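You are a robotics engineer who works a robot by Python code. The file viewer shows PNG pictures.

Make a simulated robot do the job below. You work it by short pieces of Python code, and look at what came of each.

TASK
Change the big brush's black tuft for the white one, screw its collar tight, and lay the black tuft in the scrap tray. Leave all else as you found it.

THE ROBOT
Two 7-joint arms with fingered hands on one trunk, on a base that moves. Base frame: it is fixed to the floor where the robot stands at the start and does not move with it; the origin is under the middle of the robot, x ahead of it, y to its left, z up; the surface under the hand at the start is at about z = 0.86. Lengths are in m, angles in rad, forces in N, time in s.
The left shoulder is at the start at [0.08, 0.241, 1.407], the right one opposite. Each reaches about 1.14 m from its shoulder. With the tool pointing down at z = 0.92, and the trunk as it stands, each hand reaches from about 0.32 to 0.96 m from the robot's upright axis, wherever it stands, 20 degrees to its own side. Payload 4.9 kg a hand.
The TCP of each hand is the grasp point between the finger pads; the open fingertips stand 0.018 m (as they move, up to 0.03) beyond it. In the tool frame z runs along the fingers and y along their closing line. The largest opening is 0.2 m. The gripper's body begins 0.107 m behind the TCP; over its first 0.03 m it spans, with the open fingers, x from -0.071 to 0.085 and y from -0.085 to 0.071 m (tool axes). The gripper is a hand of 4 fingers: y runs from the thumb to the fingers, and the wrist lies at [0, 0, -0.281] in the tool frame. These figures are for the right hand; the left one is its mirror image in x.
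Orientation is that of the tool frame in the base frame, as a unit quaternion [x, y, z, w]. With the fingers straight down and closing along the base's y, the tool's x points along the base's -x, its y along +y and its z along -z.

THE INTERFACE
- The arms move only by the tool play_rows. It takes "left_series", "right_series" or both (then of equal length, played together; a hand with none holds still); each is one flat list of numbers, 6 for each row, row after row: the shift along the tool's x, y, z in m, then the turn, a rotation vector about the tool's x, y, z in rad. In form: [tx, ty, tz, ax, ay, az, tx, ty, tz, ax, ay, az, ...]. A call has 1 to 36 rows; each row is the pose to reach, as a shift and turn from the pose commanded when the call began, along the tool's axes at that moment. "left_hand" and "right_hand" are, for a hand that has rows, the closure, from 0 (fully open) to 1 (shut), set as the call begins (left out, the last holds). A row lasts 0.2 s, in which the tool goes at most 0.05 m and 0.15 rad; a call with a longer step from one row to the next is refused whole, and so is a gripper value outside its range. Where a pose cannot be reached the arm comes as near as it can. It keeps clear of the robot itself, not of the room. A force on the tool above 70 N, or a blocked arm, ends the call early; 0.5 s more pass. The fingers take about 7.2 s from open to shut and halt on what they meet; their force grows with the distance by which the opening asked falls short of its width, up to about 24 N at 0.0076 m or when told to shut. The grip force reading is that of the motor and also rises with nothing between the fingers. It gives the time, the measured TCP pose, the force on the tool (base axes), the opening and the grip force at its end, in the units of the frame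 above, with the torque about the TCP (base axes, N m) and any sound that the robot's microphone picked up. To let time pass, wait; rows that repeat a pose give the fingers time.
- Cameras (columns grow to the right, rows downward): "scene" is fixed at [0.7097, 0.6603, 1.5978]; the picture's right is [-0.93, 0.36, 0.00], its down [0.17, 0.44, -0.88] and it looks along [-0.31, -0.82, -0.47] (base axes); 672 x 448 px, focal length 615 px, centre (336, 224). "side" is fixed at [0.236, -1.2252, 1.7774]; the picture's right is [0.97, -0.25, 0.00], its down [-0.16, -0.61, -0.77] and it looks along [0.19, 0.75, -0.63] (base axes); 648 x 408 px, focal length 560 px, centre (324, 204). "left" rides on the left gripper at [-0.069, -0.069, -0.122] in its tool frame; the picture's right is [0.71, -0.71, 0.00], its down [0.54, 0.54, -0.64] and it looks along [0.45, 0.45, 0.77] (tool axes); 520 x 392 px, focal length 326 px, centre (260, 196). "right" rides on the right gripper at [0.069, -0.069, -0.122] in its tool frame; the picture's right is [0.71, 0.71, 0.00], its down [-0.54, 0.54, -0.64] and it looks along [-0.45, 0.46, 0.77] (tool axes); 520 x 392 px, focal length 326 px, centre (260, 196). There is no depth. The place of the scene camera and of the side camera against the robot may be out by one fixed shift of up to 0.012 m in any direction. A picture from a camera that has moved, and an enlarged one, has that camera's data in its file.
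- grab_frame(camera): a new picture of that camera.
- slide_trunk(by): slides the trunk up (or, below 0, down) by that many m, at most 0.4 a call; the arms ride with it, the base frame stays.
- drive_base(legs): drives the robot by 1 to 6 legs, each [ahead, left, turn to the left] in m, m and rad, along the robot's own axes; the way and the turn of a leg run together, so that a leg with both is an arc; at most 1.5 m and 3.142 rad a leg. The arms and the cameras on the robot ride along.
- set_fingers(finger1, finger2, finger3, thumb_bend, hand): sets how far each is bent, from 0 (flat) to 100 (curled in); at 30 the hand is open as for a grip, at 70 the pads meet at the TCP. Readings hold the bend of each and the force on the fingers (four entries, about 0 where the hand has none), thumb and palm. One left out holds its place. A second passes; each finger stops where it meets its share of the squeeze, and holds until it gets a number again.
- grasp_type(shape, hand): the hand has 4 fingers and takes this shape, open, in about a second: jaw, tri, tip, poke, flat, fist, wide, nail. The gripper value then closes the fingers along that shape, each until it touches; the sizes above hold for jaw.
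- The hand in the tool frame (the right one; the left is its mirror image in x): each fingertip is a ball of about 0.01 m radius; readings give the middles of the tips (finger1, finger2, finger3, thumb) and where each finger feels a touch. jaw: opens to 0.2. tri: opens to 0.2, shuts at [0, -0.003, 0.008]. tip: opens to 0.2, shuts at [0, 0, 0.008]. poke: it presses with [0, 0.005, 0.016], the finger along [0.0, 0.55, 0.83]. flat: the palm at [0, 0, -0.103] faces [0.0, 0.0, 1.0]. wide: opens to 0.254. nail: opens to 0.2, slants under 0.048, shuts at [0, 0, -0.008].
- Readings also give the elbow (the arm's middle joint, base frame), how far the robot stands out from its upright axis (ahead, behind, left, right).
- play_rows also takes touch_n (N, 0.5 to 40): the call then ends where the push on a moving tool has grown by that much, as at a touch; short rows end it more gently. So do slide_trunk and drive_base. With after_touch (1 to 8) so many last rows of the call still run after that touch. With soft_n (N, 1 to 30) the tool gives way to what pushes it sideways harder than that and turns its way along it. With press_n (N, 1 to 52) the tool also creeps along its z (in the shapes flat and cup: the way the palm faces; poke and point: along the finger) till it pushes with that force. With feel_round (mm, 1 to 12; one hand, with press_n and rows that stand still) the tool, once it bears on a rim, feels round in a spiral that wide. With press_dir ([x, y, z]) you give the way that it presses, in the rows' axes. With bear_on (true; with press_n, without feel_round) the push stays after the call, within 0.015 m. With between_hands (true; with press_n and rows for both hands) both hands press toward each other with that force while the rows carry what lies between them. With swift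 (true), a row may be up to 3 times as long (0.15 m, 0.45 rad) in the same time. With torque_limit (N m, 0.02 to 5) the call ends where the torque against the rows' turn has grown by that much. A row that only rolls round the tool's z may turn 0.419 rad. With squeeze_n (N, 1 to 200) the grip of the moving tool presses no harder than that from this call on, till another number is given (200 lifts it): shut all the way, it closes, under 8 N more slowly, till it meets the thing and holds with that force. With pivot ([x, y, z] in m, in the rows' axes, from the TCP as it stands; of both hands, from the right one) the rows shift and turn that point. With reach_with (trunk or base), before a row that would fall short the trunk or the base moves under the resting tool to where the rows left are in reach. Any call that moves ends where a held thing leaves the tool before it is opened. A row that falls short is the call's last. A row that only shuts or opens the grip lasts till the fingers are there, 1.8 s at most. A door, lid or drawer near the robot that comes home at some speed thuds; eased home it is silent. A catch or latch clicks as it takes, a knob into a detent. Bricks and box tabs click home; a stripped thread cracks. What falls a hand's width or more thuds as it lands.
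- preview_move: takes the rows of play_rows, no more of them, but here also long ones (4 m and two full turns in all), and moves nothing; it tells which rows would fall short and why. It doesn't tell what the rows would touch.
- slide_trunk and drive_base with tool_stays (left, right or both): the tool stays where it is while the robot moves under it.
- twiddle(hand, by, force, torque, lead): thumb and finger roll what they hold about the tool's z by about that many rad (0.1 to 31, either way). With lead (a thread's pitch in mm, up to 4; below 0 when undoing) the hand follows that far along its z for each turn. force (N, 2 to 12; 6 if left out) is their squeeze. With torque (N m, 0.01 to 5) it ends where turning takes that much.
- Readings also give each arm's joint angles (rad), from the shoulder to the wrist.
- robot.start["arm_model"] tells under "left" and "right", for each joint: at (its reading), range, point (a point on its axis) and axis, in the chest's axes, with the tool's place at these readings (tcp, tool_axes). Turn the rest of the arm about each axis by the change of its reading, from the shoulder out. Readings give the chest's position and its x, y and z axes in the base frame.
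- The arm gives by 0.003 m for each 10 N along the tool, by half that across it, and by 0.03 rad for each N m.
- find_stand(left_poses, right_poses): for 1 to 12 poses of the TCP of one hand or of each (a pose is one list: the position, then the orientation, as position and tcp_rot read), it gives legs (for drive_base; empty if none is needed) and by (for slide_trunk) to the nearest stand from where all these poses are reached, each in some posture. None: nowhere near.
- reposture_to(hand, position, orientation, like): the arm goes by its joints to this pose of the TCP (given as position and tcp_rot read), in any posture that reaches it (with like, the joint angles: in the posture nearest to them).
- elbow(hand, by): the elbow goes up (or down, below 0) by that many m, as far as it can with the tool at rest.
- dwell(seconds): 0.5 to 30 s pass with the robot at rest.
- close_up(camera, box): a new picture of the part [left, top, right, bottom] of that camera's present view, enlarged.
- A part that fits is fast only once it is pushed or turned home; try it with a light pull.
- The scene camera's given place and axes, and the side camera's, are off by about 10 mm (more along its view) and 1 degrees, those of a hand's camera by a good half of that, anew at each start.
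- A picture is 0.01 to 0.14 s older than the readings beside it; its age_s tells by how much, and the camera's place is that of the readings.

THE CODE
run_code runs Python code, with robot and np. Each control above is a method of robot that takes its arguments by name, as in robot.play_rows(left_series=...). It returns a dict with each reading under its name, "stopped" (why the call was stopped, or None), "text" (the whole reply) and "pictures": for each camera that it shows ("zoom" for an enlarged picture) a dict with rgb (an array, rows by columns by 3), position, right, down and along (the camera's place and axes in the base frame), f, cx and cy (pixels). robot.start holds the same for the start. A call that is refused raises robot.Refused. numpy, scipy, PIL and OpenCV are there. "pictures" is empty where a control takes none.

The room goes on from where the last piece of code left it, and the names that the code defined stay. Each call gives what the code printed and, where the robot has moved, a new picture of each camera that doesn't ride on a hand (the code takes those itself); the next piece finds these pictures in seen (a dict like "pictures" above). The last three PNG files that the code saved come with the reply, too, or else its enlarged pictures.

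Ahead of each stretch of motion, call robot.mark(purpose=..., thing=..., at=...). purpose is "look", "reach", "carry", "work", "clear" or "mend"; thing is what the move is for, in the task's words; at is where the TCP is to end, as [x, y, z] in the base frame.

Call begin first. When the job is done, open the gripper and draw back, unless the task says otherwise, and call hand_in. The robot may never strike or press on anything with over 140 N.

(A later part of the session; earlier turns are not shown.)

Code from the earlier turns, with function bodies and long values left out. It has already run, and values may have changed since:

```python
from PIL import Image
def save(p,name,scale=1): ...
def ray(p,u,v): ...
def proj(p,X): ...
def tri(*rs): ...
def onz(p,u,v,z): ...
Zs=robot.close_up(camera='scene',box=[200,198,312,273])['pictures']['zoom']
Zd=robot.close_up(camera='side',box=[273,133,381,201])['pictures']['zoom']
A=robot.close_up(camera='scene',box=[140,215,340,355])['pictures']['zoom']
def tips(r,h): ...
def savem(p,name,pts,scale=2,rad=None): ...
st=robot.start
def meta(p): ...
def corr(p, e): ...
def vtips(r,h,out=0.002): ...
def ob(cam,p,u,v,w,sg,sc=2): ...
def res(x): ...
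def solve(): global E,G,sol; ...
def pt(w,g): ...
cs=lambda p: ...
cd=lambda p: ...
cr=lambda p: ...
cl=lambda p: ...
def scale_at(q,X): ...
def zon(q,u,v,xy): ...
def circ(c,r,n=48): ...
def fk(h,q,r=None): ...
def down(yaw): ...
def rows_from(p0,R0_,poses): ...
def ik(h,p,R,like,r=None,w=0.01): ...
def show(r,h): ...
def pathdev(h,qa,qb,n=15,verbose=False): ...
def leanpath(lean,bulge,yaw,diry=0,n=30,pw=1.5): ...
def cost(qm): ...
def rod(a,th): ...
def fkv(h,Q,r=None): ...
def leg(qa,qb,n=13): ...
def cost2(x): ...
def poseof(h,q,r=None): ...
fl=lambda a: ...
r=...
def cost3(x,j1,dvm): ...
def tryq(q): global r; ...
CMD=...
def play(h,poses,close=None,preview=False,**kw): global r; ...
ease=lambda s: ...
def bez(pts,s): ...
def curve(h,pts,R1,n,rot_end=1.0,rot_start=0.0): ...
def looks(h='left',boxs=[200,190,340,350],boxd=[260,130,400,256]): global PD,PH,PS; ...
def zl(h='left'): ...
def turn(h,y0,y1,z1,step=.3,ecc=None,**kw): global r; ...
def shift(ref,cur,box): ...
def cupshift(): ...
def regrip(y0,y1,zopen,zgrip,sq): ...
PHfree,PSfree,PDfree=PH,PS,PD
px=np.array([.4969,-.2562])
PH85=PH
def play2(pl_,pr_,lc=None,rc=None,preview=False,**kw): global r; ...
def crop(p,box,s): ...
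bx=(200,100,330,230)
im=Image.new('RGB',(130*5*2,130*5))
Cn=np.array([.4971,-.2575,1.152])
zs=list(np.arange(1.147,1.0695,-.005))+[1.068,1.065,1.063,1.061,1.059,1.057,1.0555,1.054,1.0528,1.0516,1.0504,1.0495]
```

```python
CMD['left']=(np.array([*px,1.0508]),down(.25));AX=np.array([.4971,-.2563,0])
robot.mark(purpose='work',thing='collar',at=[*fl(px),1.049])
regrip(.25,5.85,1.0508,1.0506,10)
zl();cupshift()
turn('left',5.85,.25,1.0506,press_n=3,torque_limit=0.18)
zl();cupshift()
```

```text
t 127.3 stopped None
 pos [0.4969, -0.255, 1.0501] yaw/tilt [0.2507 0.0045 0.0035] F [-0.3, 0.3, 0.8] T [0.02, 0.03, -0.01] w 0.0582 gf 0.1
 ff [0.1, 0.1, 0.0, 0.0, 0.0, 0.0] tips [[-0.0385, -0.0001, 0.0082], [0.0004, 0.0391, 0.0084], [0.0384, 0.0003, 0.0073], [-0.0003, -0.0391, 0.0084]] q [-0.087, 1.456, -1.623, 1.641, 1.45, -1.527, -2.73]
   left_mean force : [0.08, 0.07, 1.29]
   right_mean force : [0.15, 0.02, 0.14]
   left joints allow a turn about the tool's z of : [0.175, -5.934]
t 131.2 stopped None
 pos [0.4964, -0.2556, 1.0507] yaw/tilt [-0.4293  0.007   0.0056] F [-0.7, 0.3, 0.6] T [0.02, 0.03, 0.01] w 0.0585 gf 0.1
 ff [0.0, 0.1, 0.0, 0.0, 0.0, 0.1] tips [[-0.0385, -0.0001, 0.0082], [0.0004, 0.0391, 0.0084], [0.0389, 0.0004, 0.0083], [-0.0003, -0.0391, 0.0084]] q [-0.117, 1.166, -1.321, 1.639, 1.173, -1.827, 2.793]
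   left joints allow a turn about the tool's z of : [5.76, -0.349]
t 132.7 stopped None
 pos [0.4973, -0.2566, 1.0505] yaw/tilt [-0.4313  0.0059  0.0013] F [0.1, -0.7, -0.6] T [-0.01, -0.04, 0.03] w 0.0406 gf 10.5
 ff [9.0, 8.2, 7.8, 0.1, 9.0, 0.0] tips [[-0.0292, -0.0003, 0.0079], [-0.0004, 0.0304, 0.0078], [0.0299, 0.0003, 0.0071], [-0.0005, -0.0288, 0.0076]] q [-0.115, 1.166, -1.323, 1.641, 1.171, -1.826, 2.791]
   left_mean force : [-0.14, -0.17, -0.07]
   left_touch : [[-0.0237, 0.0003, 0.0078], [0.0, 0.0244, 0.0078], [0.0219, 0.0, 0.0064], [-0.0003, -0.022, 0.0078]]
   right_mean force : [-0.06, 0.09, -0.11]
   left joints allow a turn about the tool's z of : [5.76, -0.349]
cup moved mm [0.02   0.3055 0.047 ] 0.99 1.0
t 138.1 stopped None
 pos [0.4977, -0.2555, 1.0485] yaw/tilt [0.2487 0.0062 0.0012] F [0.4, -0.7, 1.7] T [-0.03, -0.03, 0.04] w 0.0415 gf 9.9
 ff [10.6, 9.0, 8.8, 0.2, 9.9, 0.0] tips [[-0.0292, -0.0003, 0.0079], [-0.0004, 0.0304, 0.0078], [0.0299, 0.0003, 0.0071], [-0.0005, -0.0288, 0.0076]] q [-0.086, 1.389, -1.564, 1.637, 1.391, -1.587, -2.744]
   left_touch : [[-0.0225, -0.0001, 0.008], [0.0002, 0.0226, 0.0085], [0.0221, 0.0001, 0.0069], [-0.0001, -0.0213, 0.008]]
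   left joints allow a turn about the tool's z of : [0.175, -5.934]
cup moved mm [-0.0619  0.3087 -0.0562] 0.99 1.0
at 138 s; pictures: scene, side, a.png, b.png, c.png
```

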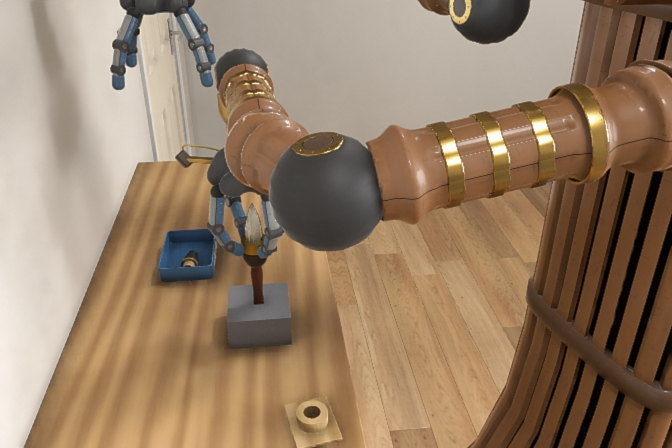

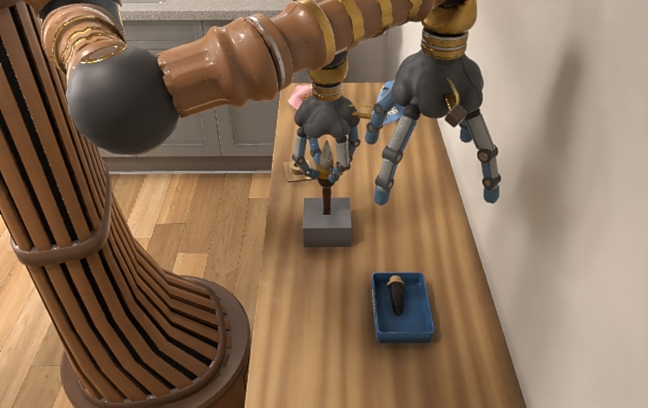

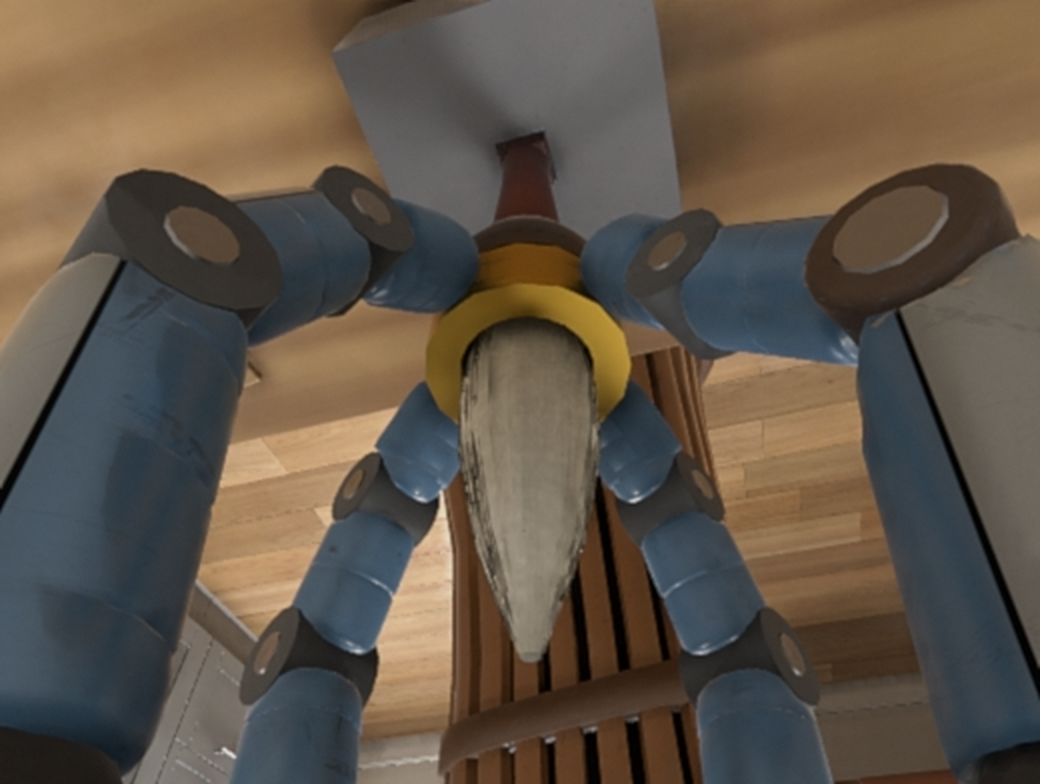

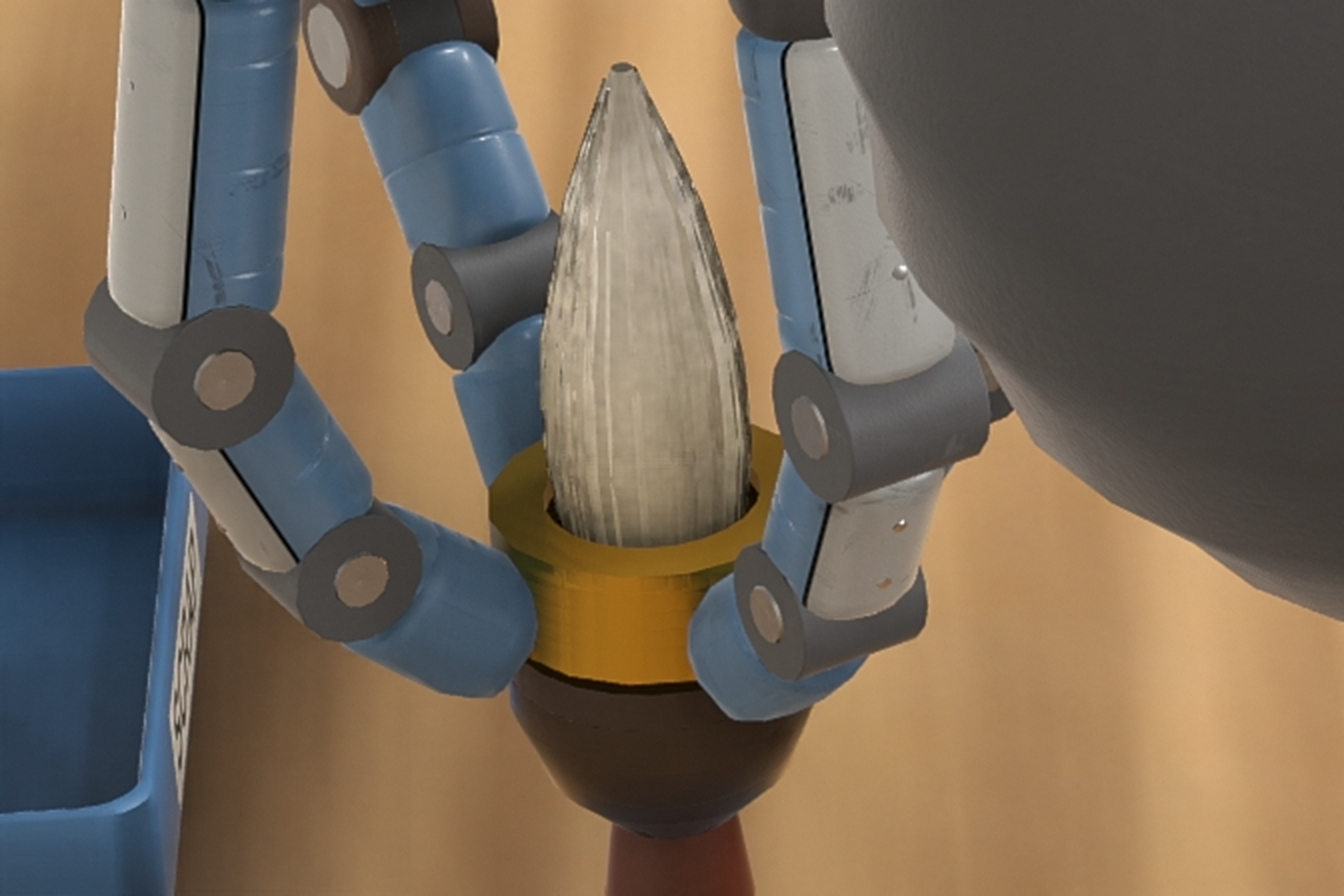

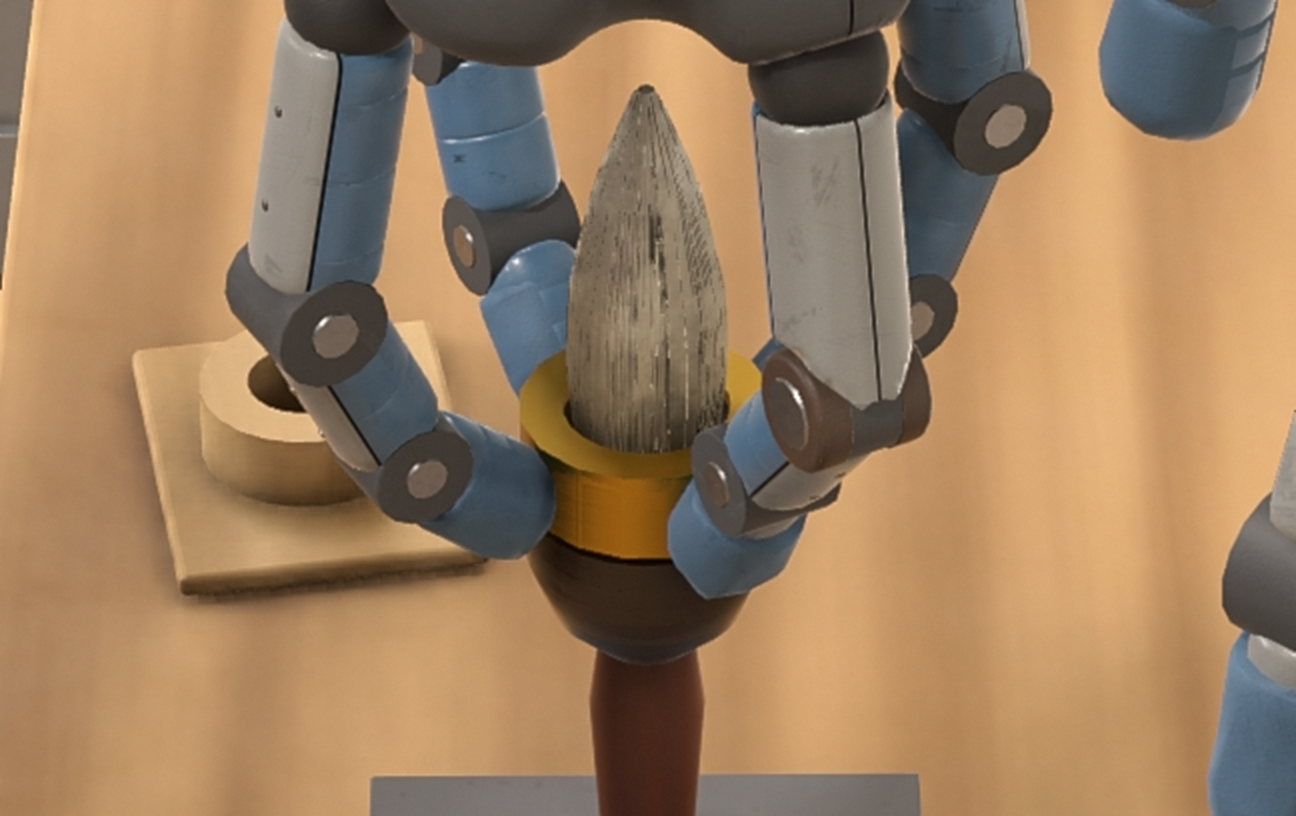

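```python
CMD['left']=(np.array([*AX[:2],1.0487]),down(.25))
robot.mark(purpose='work',thing='collar',at=[*fl(px),1.0475])
regrip(.25,5.85,1.0487,1.0490,12)
turn('left',5.85,.25,1.0490,press_n=3,torque_limit=0.18)
zl();cupshift()
```

```text
t 139.4 stopped None
 pos [0.4969, -0.2564, 1.0471] yaw/tilt [ 0.2507  0.006  -0.0008] F [0.1, -0.5, -0.7] T [0.01, -0.01, -0.01] w 0.0573 gf 0.1
 ff [0.1, 0.1, 0.1, 0.0, 0.0, 0.0] tips [[-0.0384, -0.0006, 0.0071], [0.0002, 0.0385, 0.0083], [0.0381, -0.0004, 0.0086], [0.0001, -0.0378, 0.0084]] q [-0.084, 1.388, -1.564, 1.639, 1.391, -1.587, -2.74]
   left_mean force : [0.06, -0.41, 1.36]
   right_mean force : [0.02, 0.17, 0.13]
   left joints allow a turn about the tool's z of : [0.175, -5.934]
t 143.2 stopped None
 pos [0.4961, -0.2559, 1.0482] yaw/tilt [-0.4313  0.0035  0.0028] F [-0.3, -0.5, -0.1] T [0.01, -0.01, -0.01] w 0.0574 gf 0.1
 ff [0.1, 0.0, 0.1, 0.0, 0.0, 0.1] tips [[-0.0384, -0.0006, 0.0071], [0.0002, 0.0385, 0.0083], [0.0381, -0.0004, 0.0086], [0.0001, -0.0378, 0.0084]] q [-0.145, 1.08, -1.225, 1.641, 1.072, -1.908, 2.751]
   left joints allow a turn about the tool's z of : [5.76, -0.349]
t 144.7 stopped None
 pos [0.4964, -0.2559, 1.0477] yaw/tilt [-0.4356  0.     -0.    ] F [0.9, 0.6, -0.6] T [-0.02, -0.03, 0.06] w 0.0414 gf 11.6
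 ff [11.0, 11.0, 9.3, 0.1, 11.1, 0.0] tips [[-0.0302, 0.0016, 0.0074], [0.0001, 0.0309, 0.008], [0.0303, 0.0004, 0.0074], [-0.0005, -0.0286, 0.008]] q [-0.143, 1.08, -1.225, 1.641, 1.072, -1.906, 2.747]
   left_mean force : [0.56, -0.02, 0.39]
   left_touch : [[-0.0224, 0.0002, 0.0076], [-0.0007, 0.0233, 0.0077], [0.0228, 0.0012, 0.008], [0.0013, -0.0225, 0.0077]]
   right_mean force : [0.17, 0.08, 0.18]
   left joints allow a turn about the tool's z of : [5.76, -0.349]
t 150.0 stopped None
 pos [0.497, -0.2554, 1.0462] yaw/tilt [0.2507 0.0003 0.002 ] F [0.6, -0.7, 3.2] T [-0.06, -0.11, 0.01] w 0.0418 gf 11.6
 ff [12.1, 11.7, 10.4, 0.0, 12.2, 0.1] tips [[-0.0305, 0.0009, 0.0078], [0.0002, 0.03, 0.0074], [0.0295, -0.0004, 0.0072], [-0.0005, -0.0286, 0.008]] q [-0.086, 1.372, -1.552, 1.641, 1.37, -1.604, -2.744]
   left_touch : [[-0.023, -0.0004, 0.0078], [-0.0006, 0.0239, 0.0076], [0.0233, 0.0013, 0.007], [0.0011, -0.0223, 0.0073]]
   left joints allow a turn about the tool's z of : [0.175, -5.934]
cup moved mm [-0.4261  0.516  -0.0199] 0.99 1.0
at 150 s; pictures: scene, side, a.png, b.png, c.png
```

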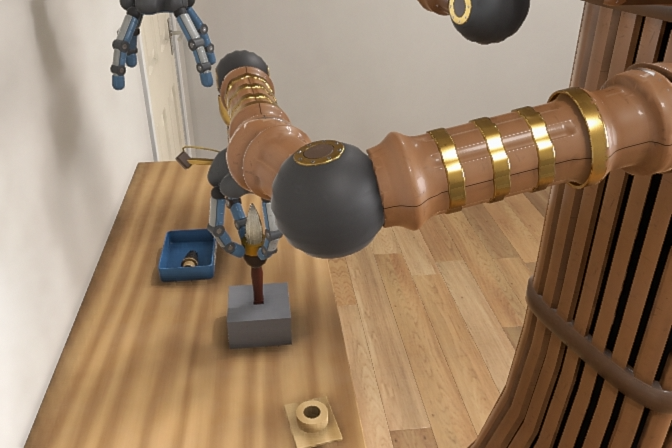

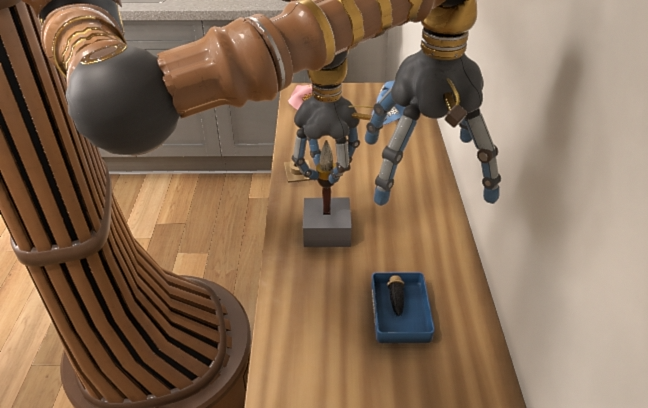

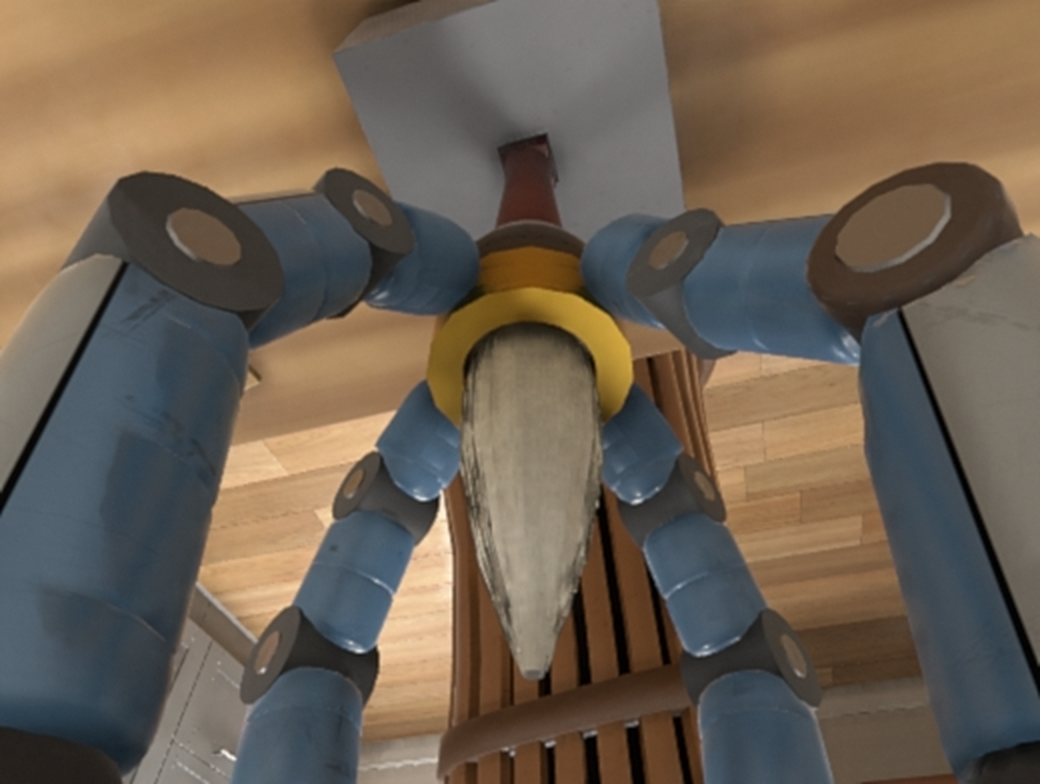

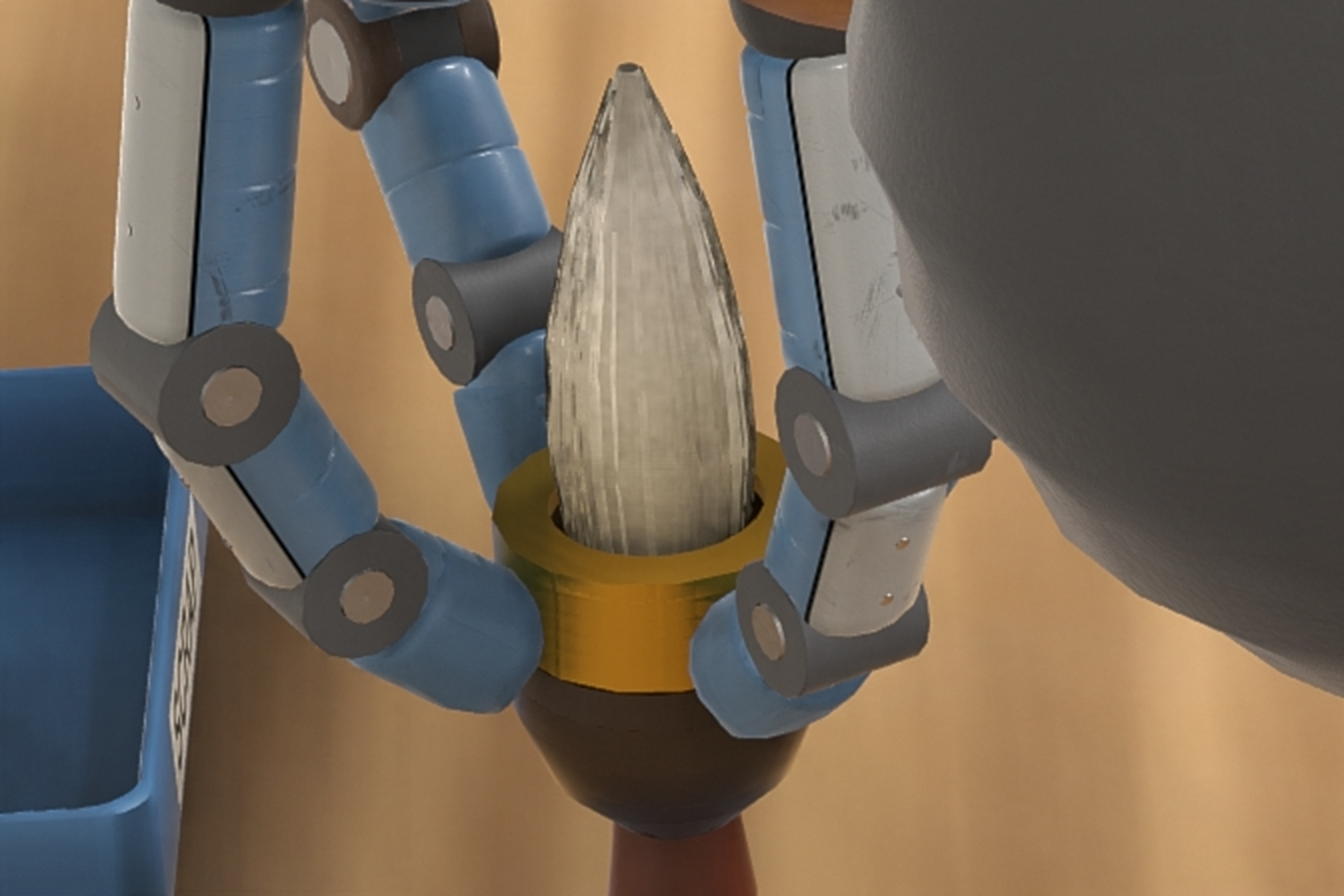

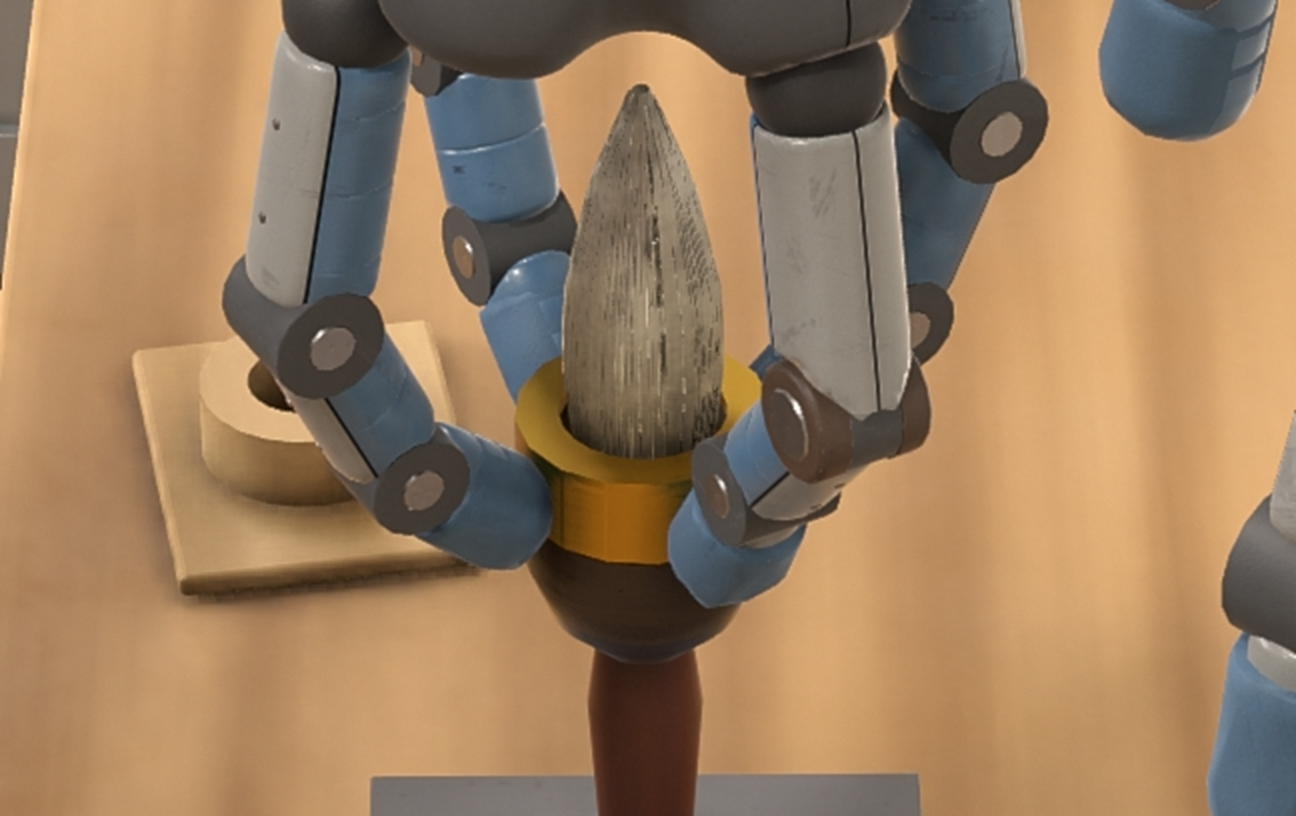

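```python
CMD['left']=(np.array([*AX[:2],1.0458]),down(.25));AX=np.array([.4973,-.2567,0])
robot.mark(purpose='work',thing='collar',at=[*fl(px),1.047])
regrip(.25,4.05,1.0466,1.0478,20)
turn('left',4.05,.45,1.0478,step=.13,press_n=3,torque_limit=0.16)
zl();cupshift()
```

```text
t 151.3 stopped None
 pos [0.4959, -0.2557, 1.0468] yaw/tilt [ 0.2547  0.004  -0.0005] F [0.6, 0.3, -0.1] T [-0.03, 0.0, -0.04] w 0.0592 gf 0.0
 ff [0.1, 0.1, 0.0, 0.1, 0.1, 0.0] tips [[-0.0386, 0.0004, 0.0083], [0.0003, 0.0379, 0.0079], [0.0382, 0.0, 0.0073], [-0.0002, -0.0392, 0.0081]] q [-0.086, 1.37, -1.55, 1.639, 1.372, -1.604, -2.737]
   left joints allow a turn about the tool's z of : [0.175, -5.934]
t 154.3 stopped None
 pos [0.4976, -0.2553, 1.0474] yaw/tilt [-2.2331  0.0063 -0.0008] F [0.6, -0.3, 0.3] T [0.0, 0.02, 0.0] w 0.0592 gf 0.0
 ff [0.1, 0.0, 0.1, 0.1, 0.0, 0.0] tips [[-0.0386, 0.0004, 0.0083], [0.0003, 0.0379, 0.0079], [0.0382, 0.0, 0.0073], [-0.0002, -0.0392, 0.0081]] q [-0.099, 1.227, -1.395, 1.639, 1.234, -1.756, 1.012]
   left joints allow a turn about the tool's z of : [4.014, -2.094]
t 155.8 stopped None
 pos [0.4966, -0.2564, 1.0471] yaw/tilt [-2.2331  0.0053  0.0018] F [0.4, 0.7, -0.6] T [0.03, -0.02, 0.0] w 0.0392 gf 19.8
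 ff [17.5, 18.7, 18.5, 0.0, 19.4, 0.0] tips [[-0.0292, 0.0005, 0.0078], [0.0, 0.0294, 0.008], [0.0297, 0.0006, 0.0081], [0.0005, -0.0301, 0.0083]] q [-0.101, 1.227, -1.395, 1.637, 1.234, -1.758, 1.014]
   left_mean force : [-0.03, 0.1, 0.03]
   left_touch : [[-0.0234, 0.0014, 0.0076], [0.0002, 0.0232, 0.0082], [0.0221, 0.0011, 0.0079], [0.0, -0.0224, 0.0079]]
   right_mean force : [-0.27, 0.03, 0.0]
   left joints allow a turn about the tool's z of : [4.014, -2.094]
t 159.9 stopped stopped in row 18 (left hand): the torque grew by the amount asked; the commanded pose is now the measured one
 pos [0.4979, -0.2562, 1.045] yaw/tilt [ 2.0361 -0.0014  0.0062] F [1.2, 0.2, -0.1] T [-0.04, -0.05, 0.04] w 0.0392 gf 20.1
 ff [18.2, 19.7, 19.2, 0.0, 20.6, 0.0] tips [[-0.0285, -0.0006, 0.0077], [0.0, 0.0294, 0.008], [0.0297, 0.0006, 0.0081], [0.0005, -0.0301, 0.0083]] q [-0.089, 1.319, -1.494, 1.639, 1.319, -1.665, -0.967]
   left_touch : [[-0.0232, 0.0006, 0.0067], [0.0001, 0.0234, 0.0084], [0.0231, 0.001, 0.0075], [-0.0002, -0.0223, 0.0087]]
   left joints allow a turn about the tool's z of : [1.92, -4.014]
   stopped in row 18 (left hand) : the torque grew by the amount asked; the commanded pose is now the measured one
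cup moved mm [-0.21   -0.1005 -0.0769] 0.99 1.0
at 160 s; pictures: scene, side, a.png, b.png, c.png
```

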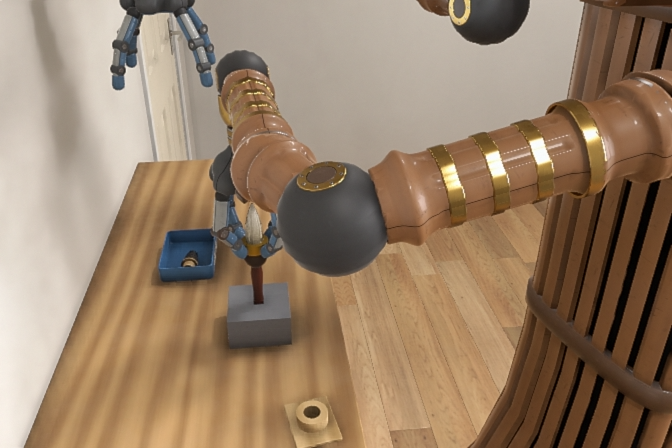

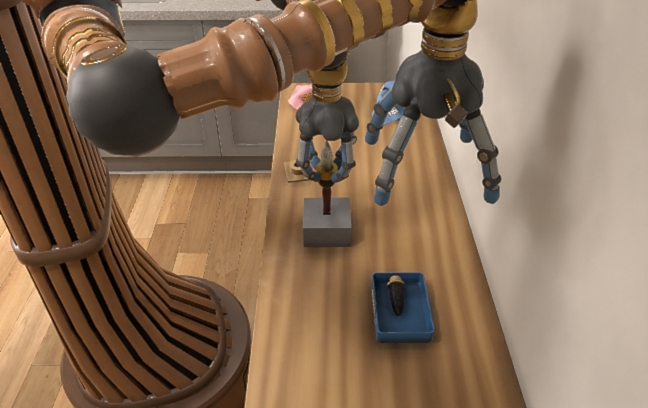

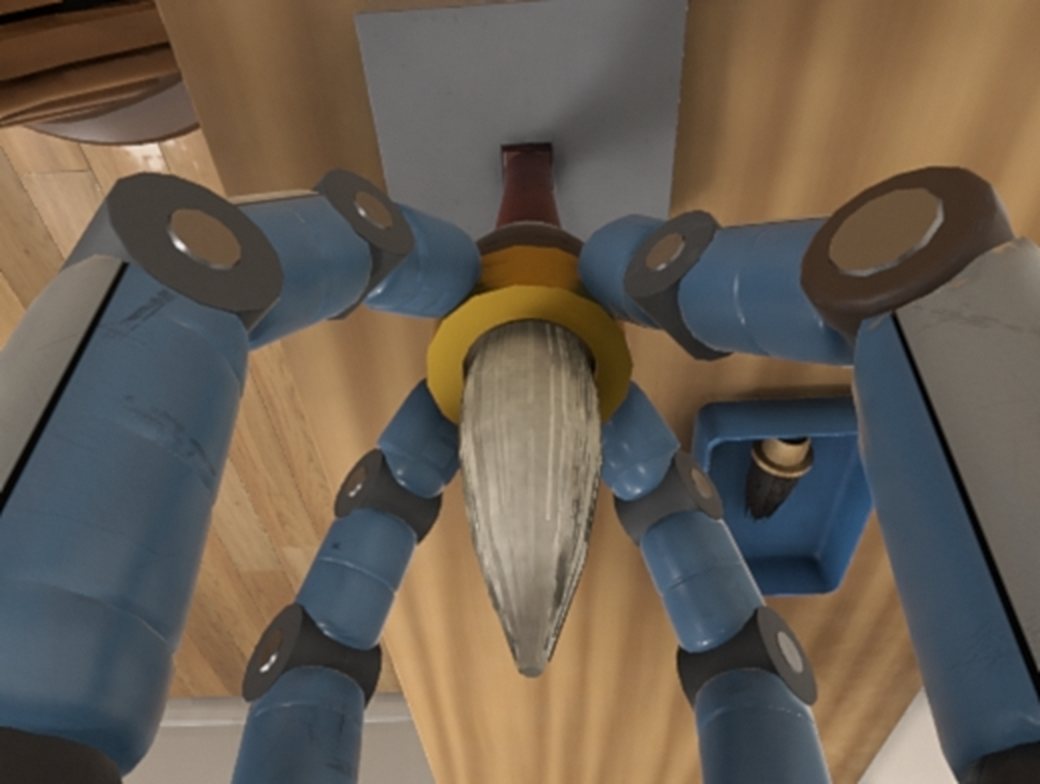

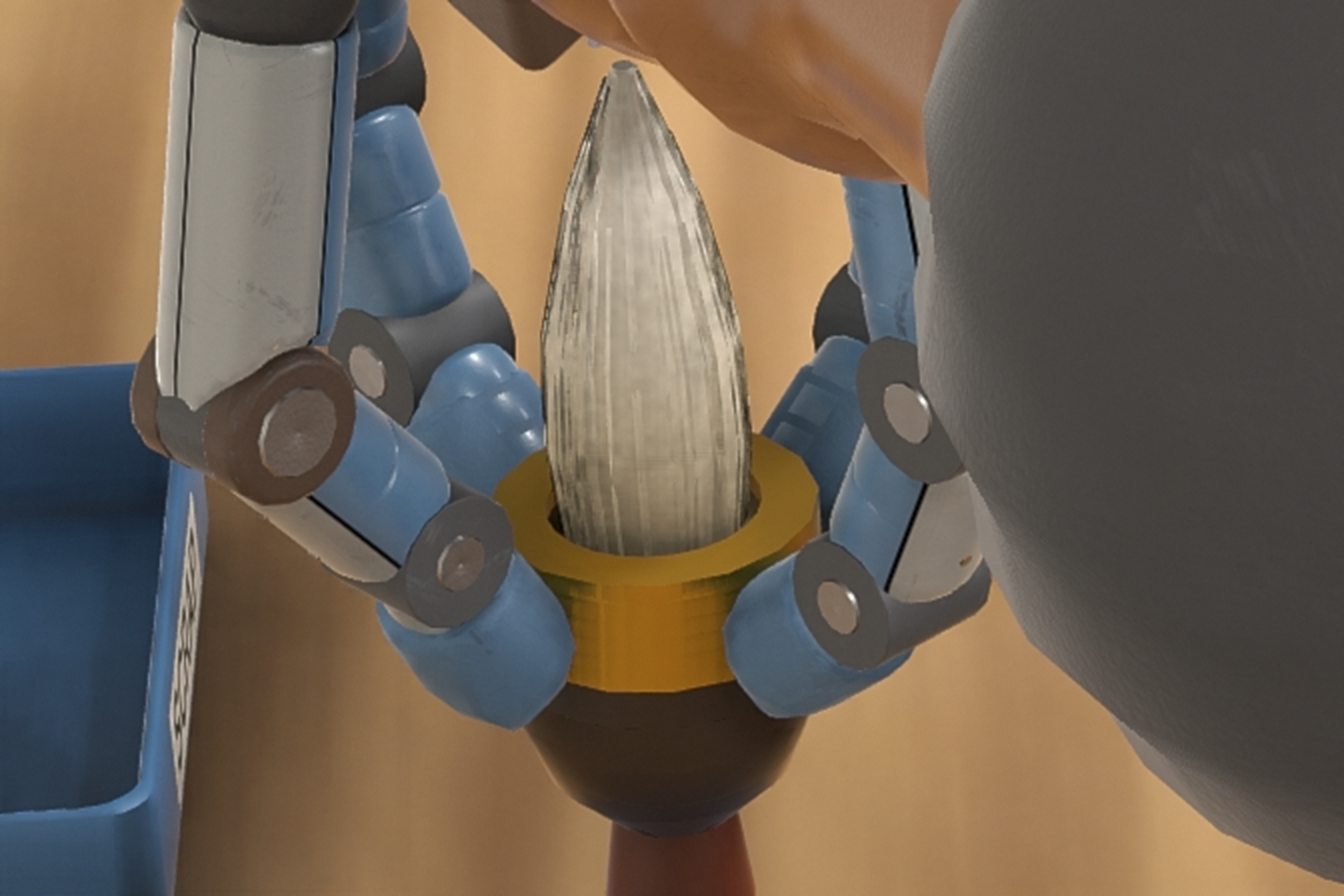

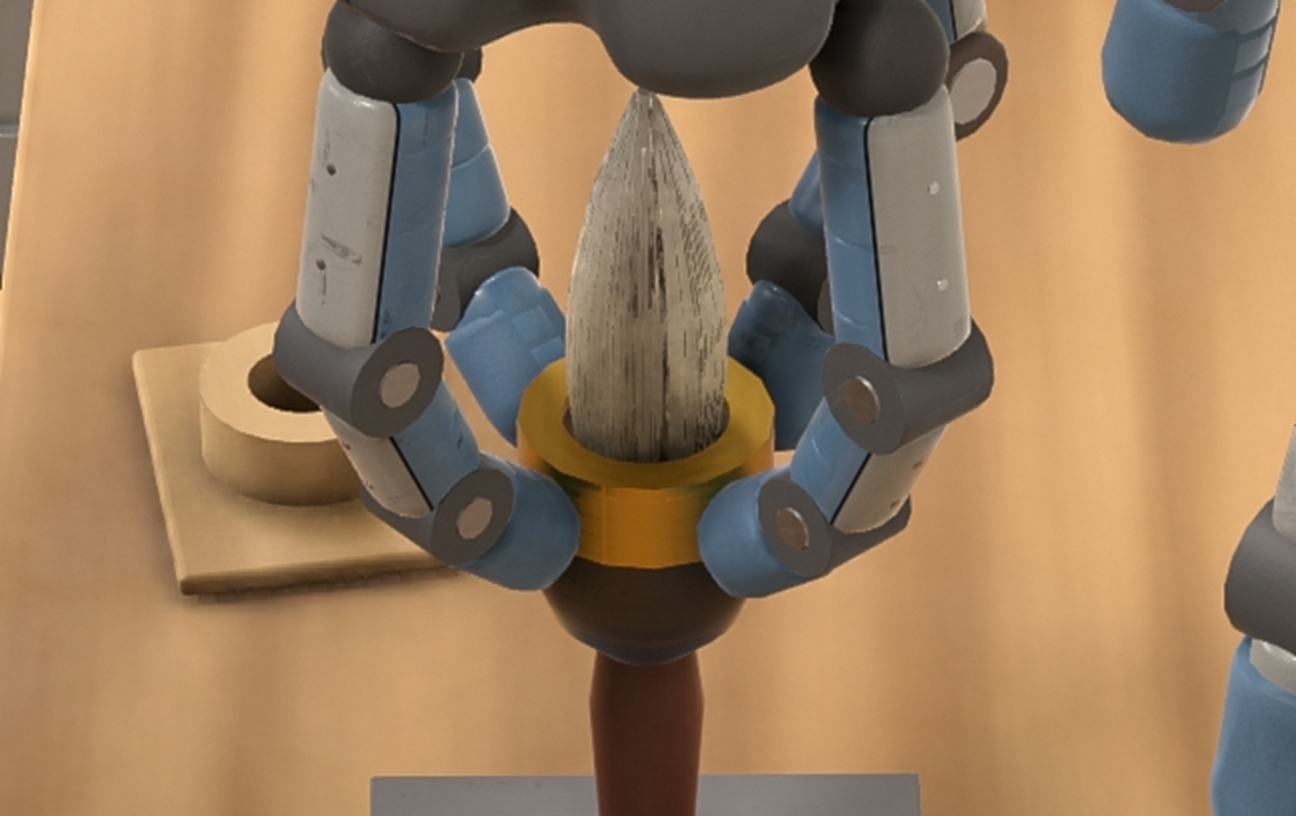

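```python
yw=2.0361
CMD['left']=(np.array(r['left_position']),down(yw))
robot.mark(purpose='work',thing='collar',at=fl(r['left_position']))
for k in range(4):
    T=r['left_ft_torque'][2]
    if T>=.36: break
    d=.22 if T<.15 else .14
    turn('left',yw,yw-d,CMD['left'][0][2],step=.05,torque_limit=max(.12,.5-T));yw-=d
    if r['stopped'] or any('sound' in k for k in r): break
zl();cupshift()
```

```text
t 162.6 stopped stopped in row 7 (left hand): the torque grew by the amount asked; the commanded pose is now the measured one
 pos [0.4983, -0.2562, 1.0451] yaw/tilt [1.8618 0.     0.01  ] F [-0.5, 0.5, -0.1] T [-0.02, 0.01, 0.52] w 0.0392 gf 19.8
 ff [17.5, 20.4, 20.8, 0.1, 20.2, 0.1] tips [[-0.0288, 0.0013, 0.0087], [0.0013, 0.0291, 0.0079], [0.03, -0.0006, 0.0089], [0.0005, -0.0301, 0.0083]] q [-0.093, 1.326, -1.501, 1.634, 1.326, -1.662, -1.145]
   left_touch : [[-0.0221, 0.001, 0.0084], [0.0012, 0.0229, 0.0076], [0.0226, -0.0001, 0.0079], [0.0002, -0.0226, 0.0077]]
   left joints allow a turn about the tool's z of : [1.745, -4.189]
   stopped in row 7 (left hand) : the torque grew by the amount asked; the commanded pose is now the measured one
cup moved mm [ 0.0439 -0.248  -0.0184] 0.99 1.0
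at 163 s; pictures: scene, side, a.png, b.png, c.png
```

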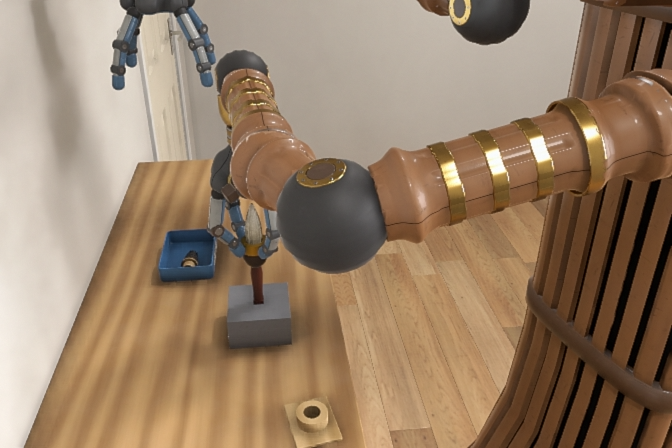

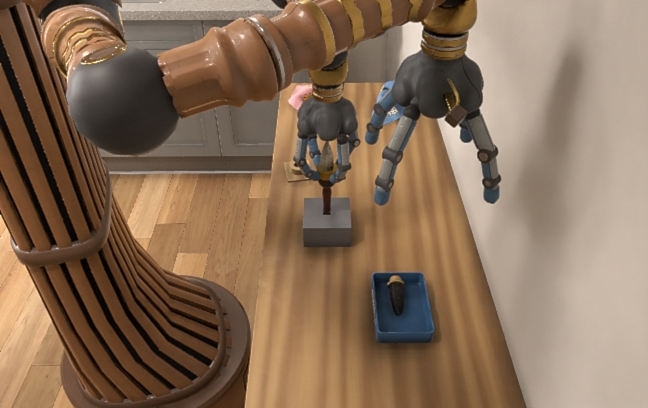

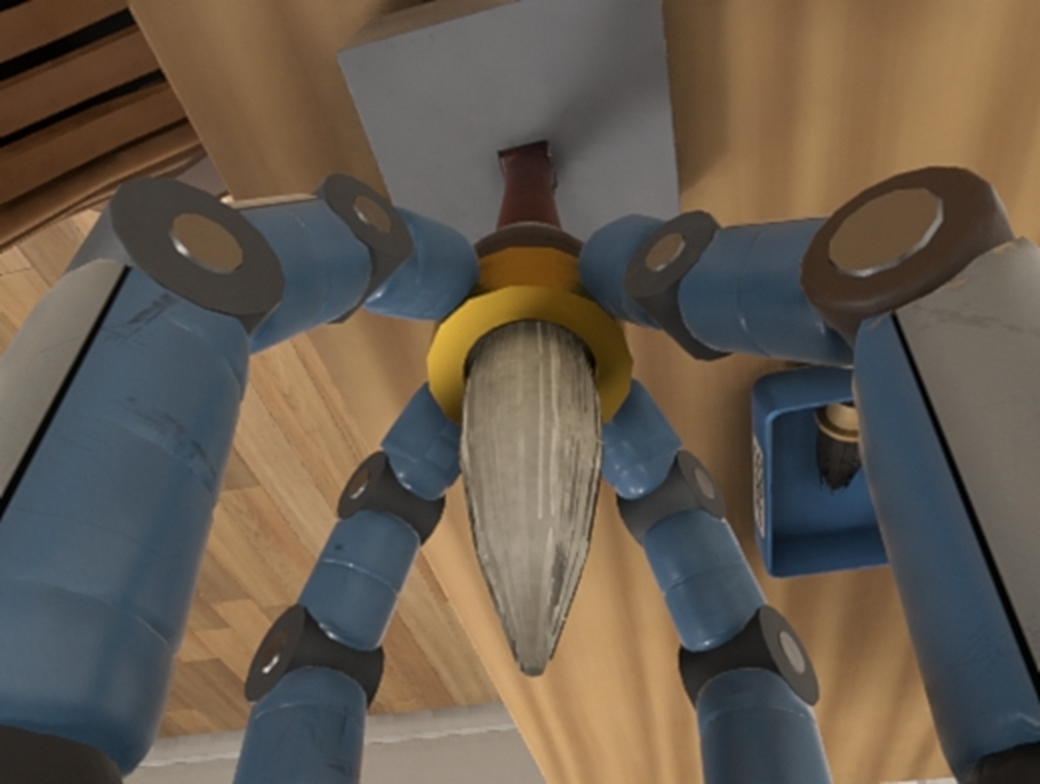

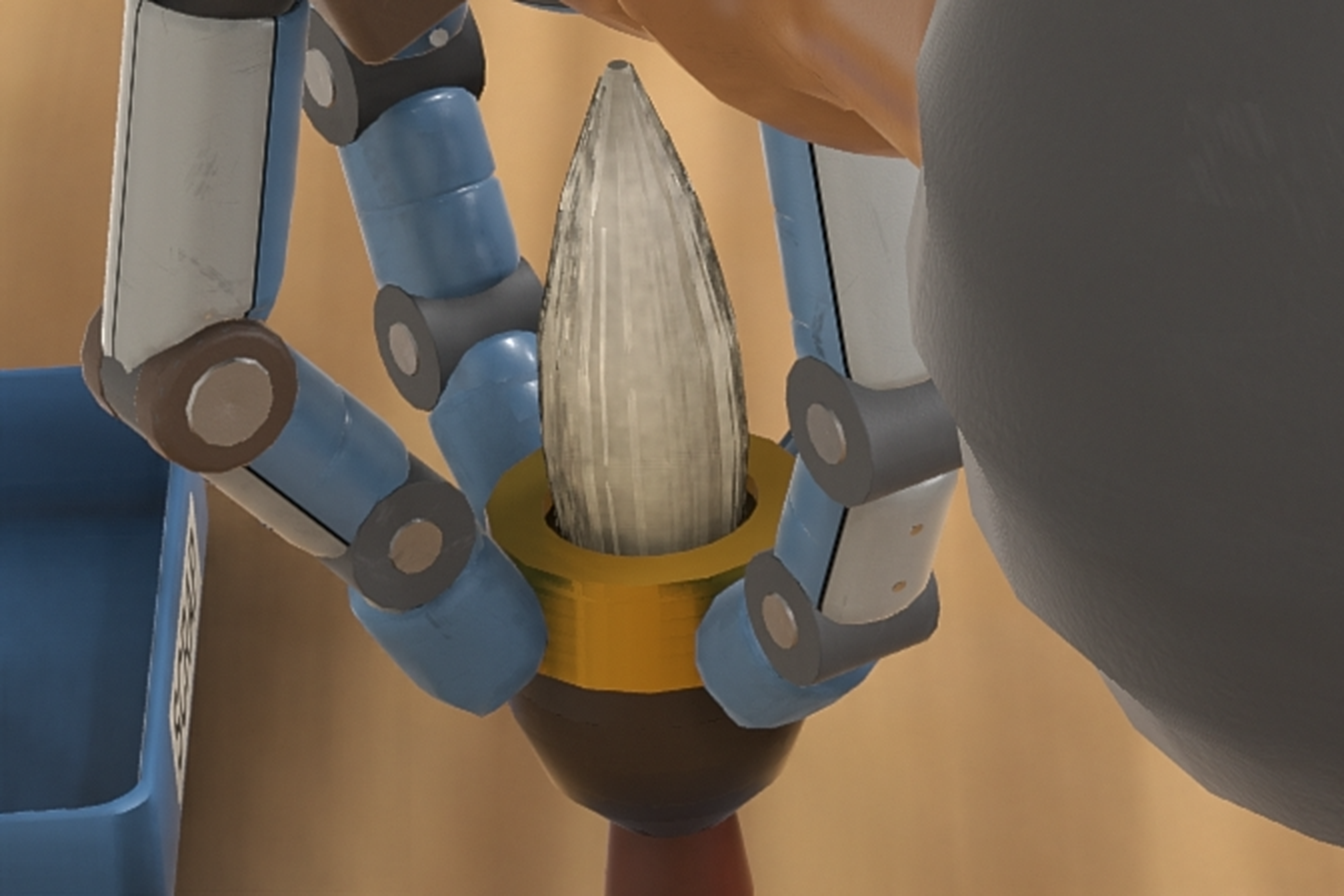

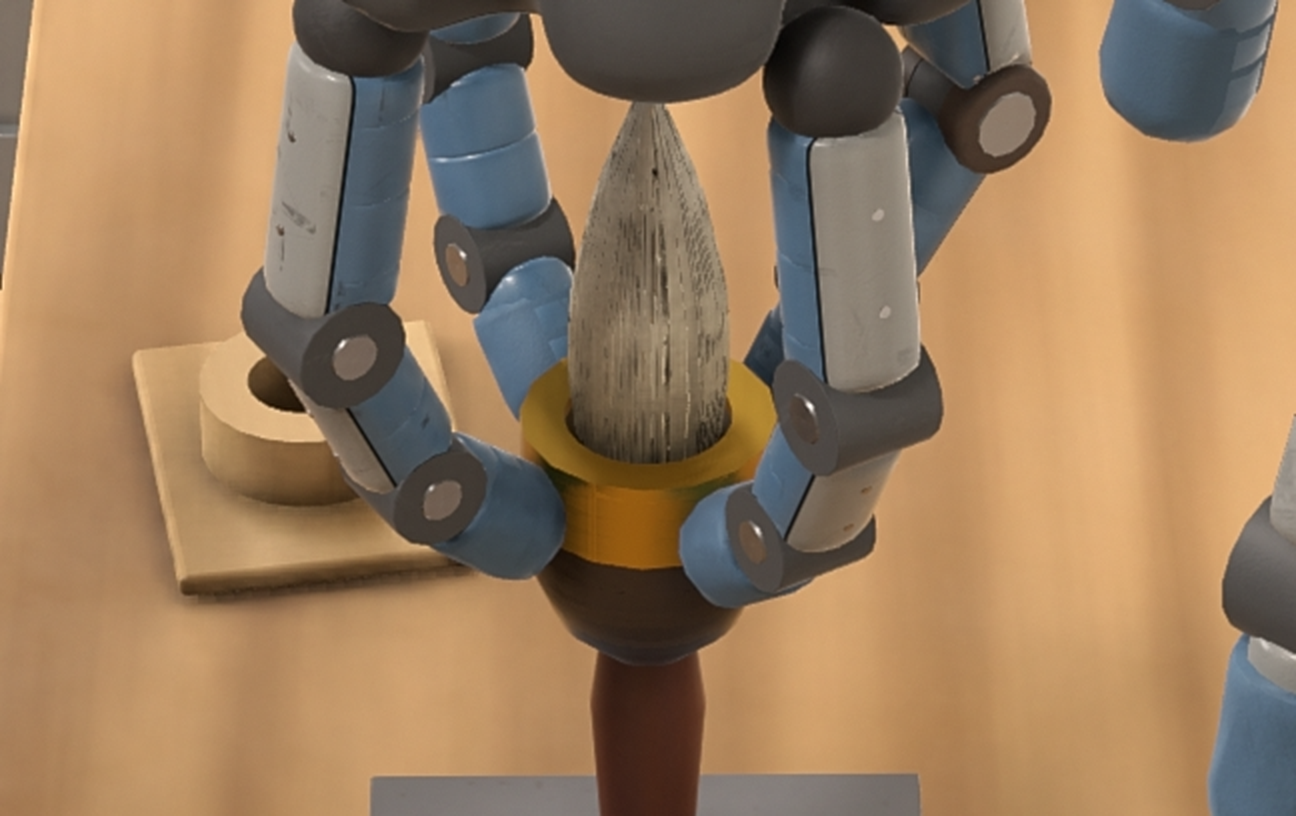

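```python
print([k for k in r if k not in st])
im=Image.new('RGB',(1300,900))
b1=(262,275,392,360);b2=(259,225,389,300)
im.paste(crop(Zs,b1,5),(0,0));im.paste(crop(PS,b1,5),(0,450));im.paste(crop(Zd,b2,5),(650,0));im.paste(crop(PD,b2,5),(650,450));im.save('a.png')
A2=robot.close_up(camera='scene',box=[140,215,340,355])['pictures']['zoom']
im=Image.new('RGB',(1200,600));b3=(365,245,425,305);im.paste(crop(A,b3,10),(0,0));im.paste(crop(A2,b3,10),(600,0));im.save('b.png')
```

```text
['left_touch', "left joints allow a turn about the tool's z of", 'stopped in row 7 (left hand)']
at 163 s; pictures: a.png, b.png
```

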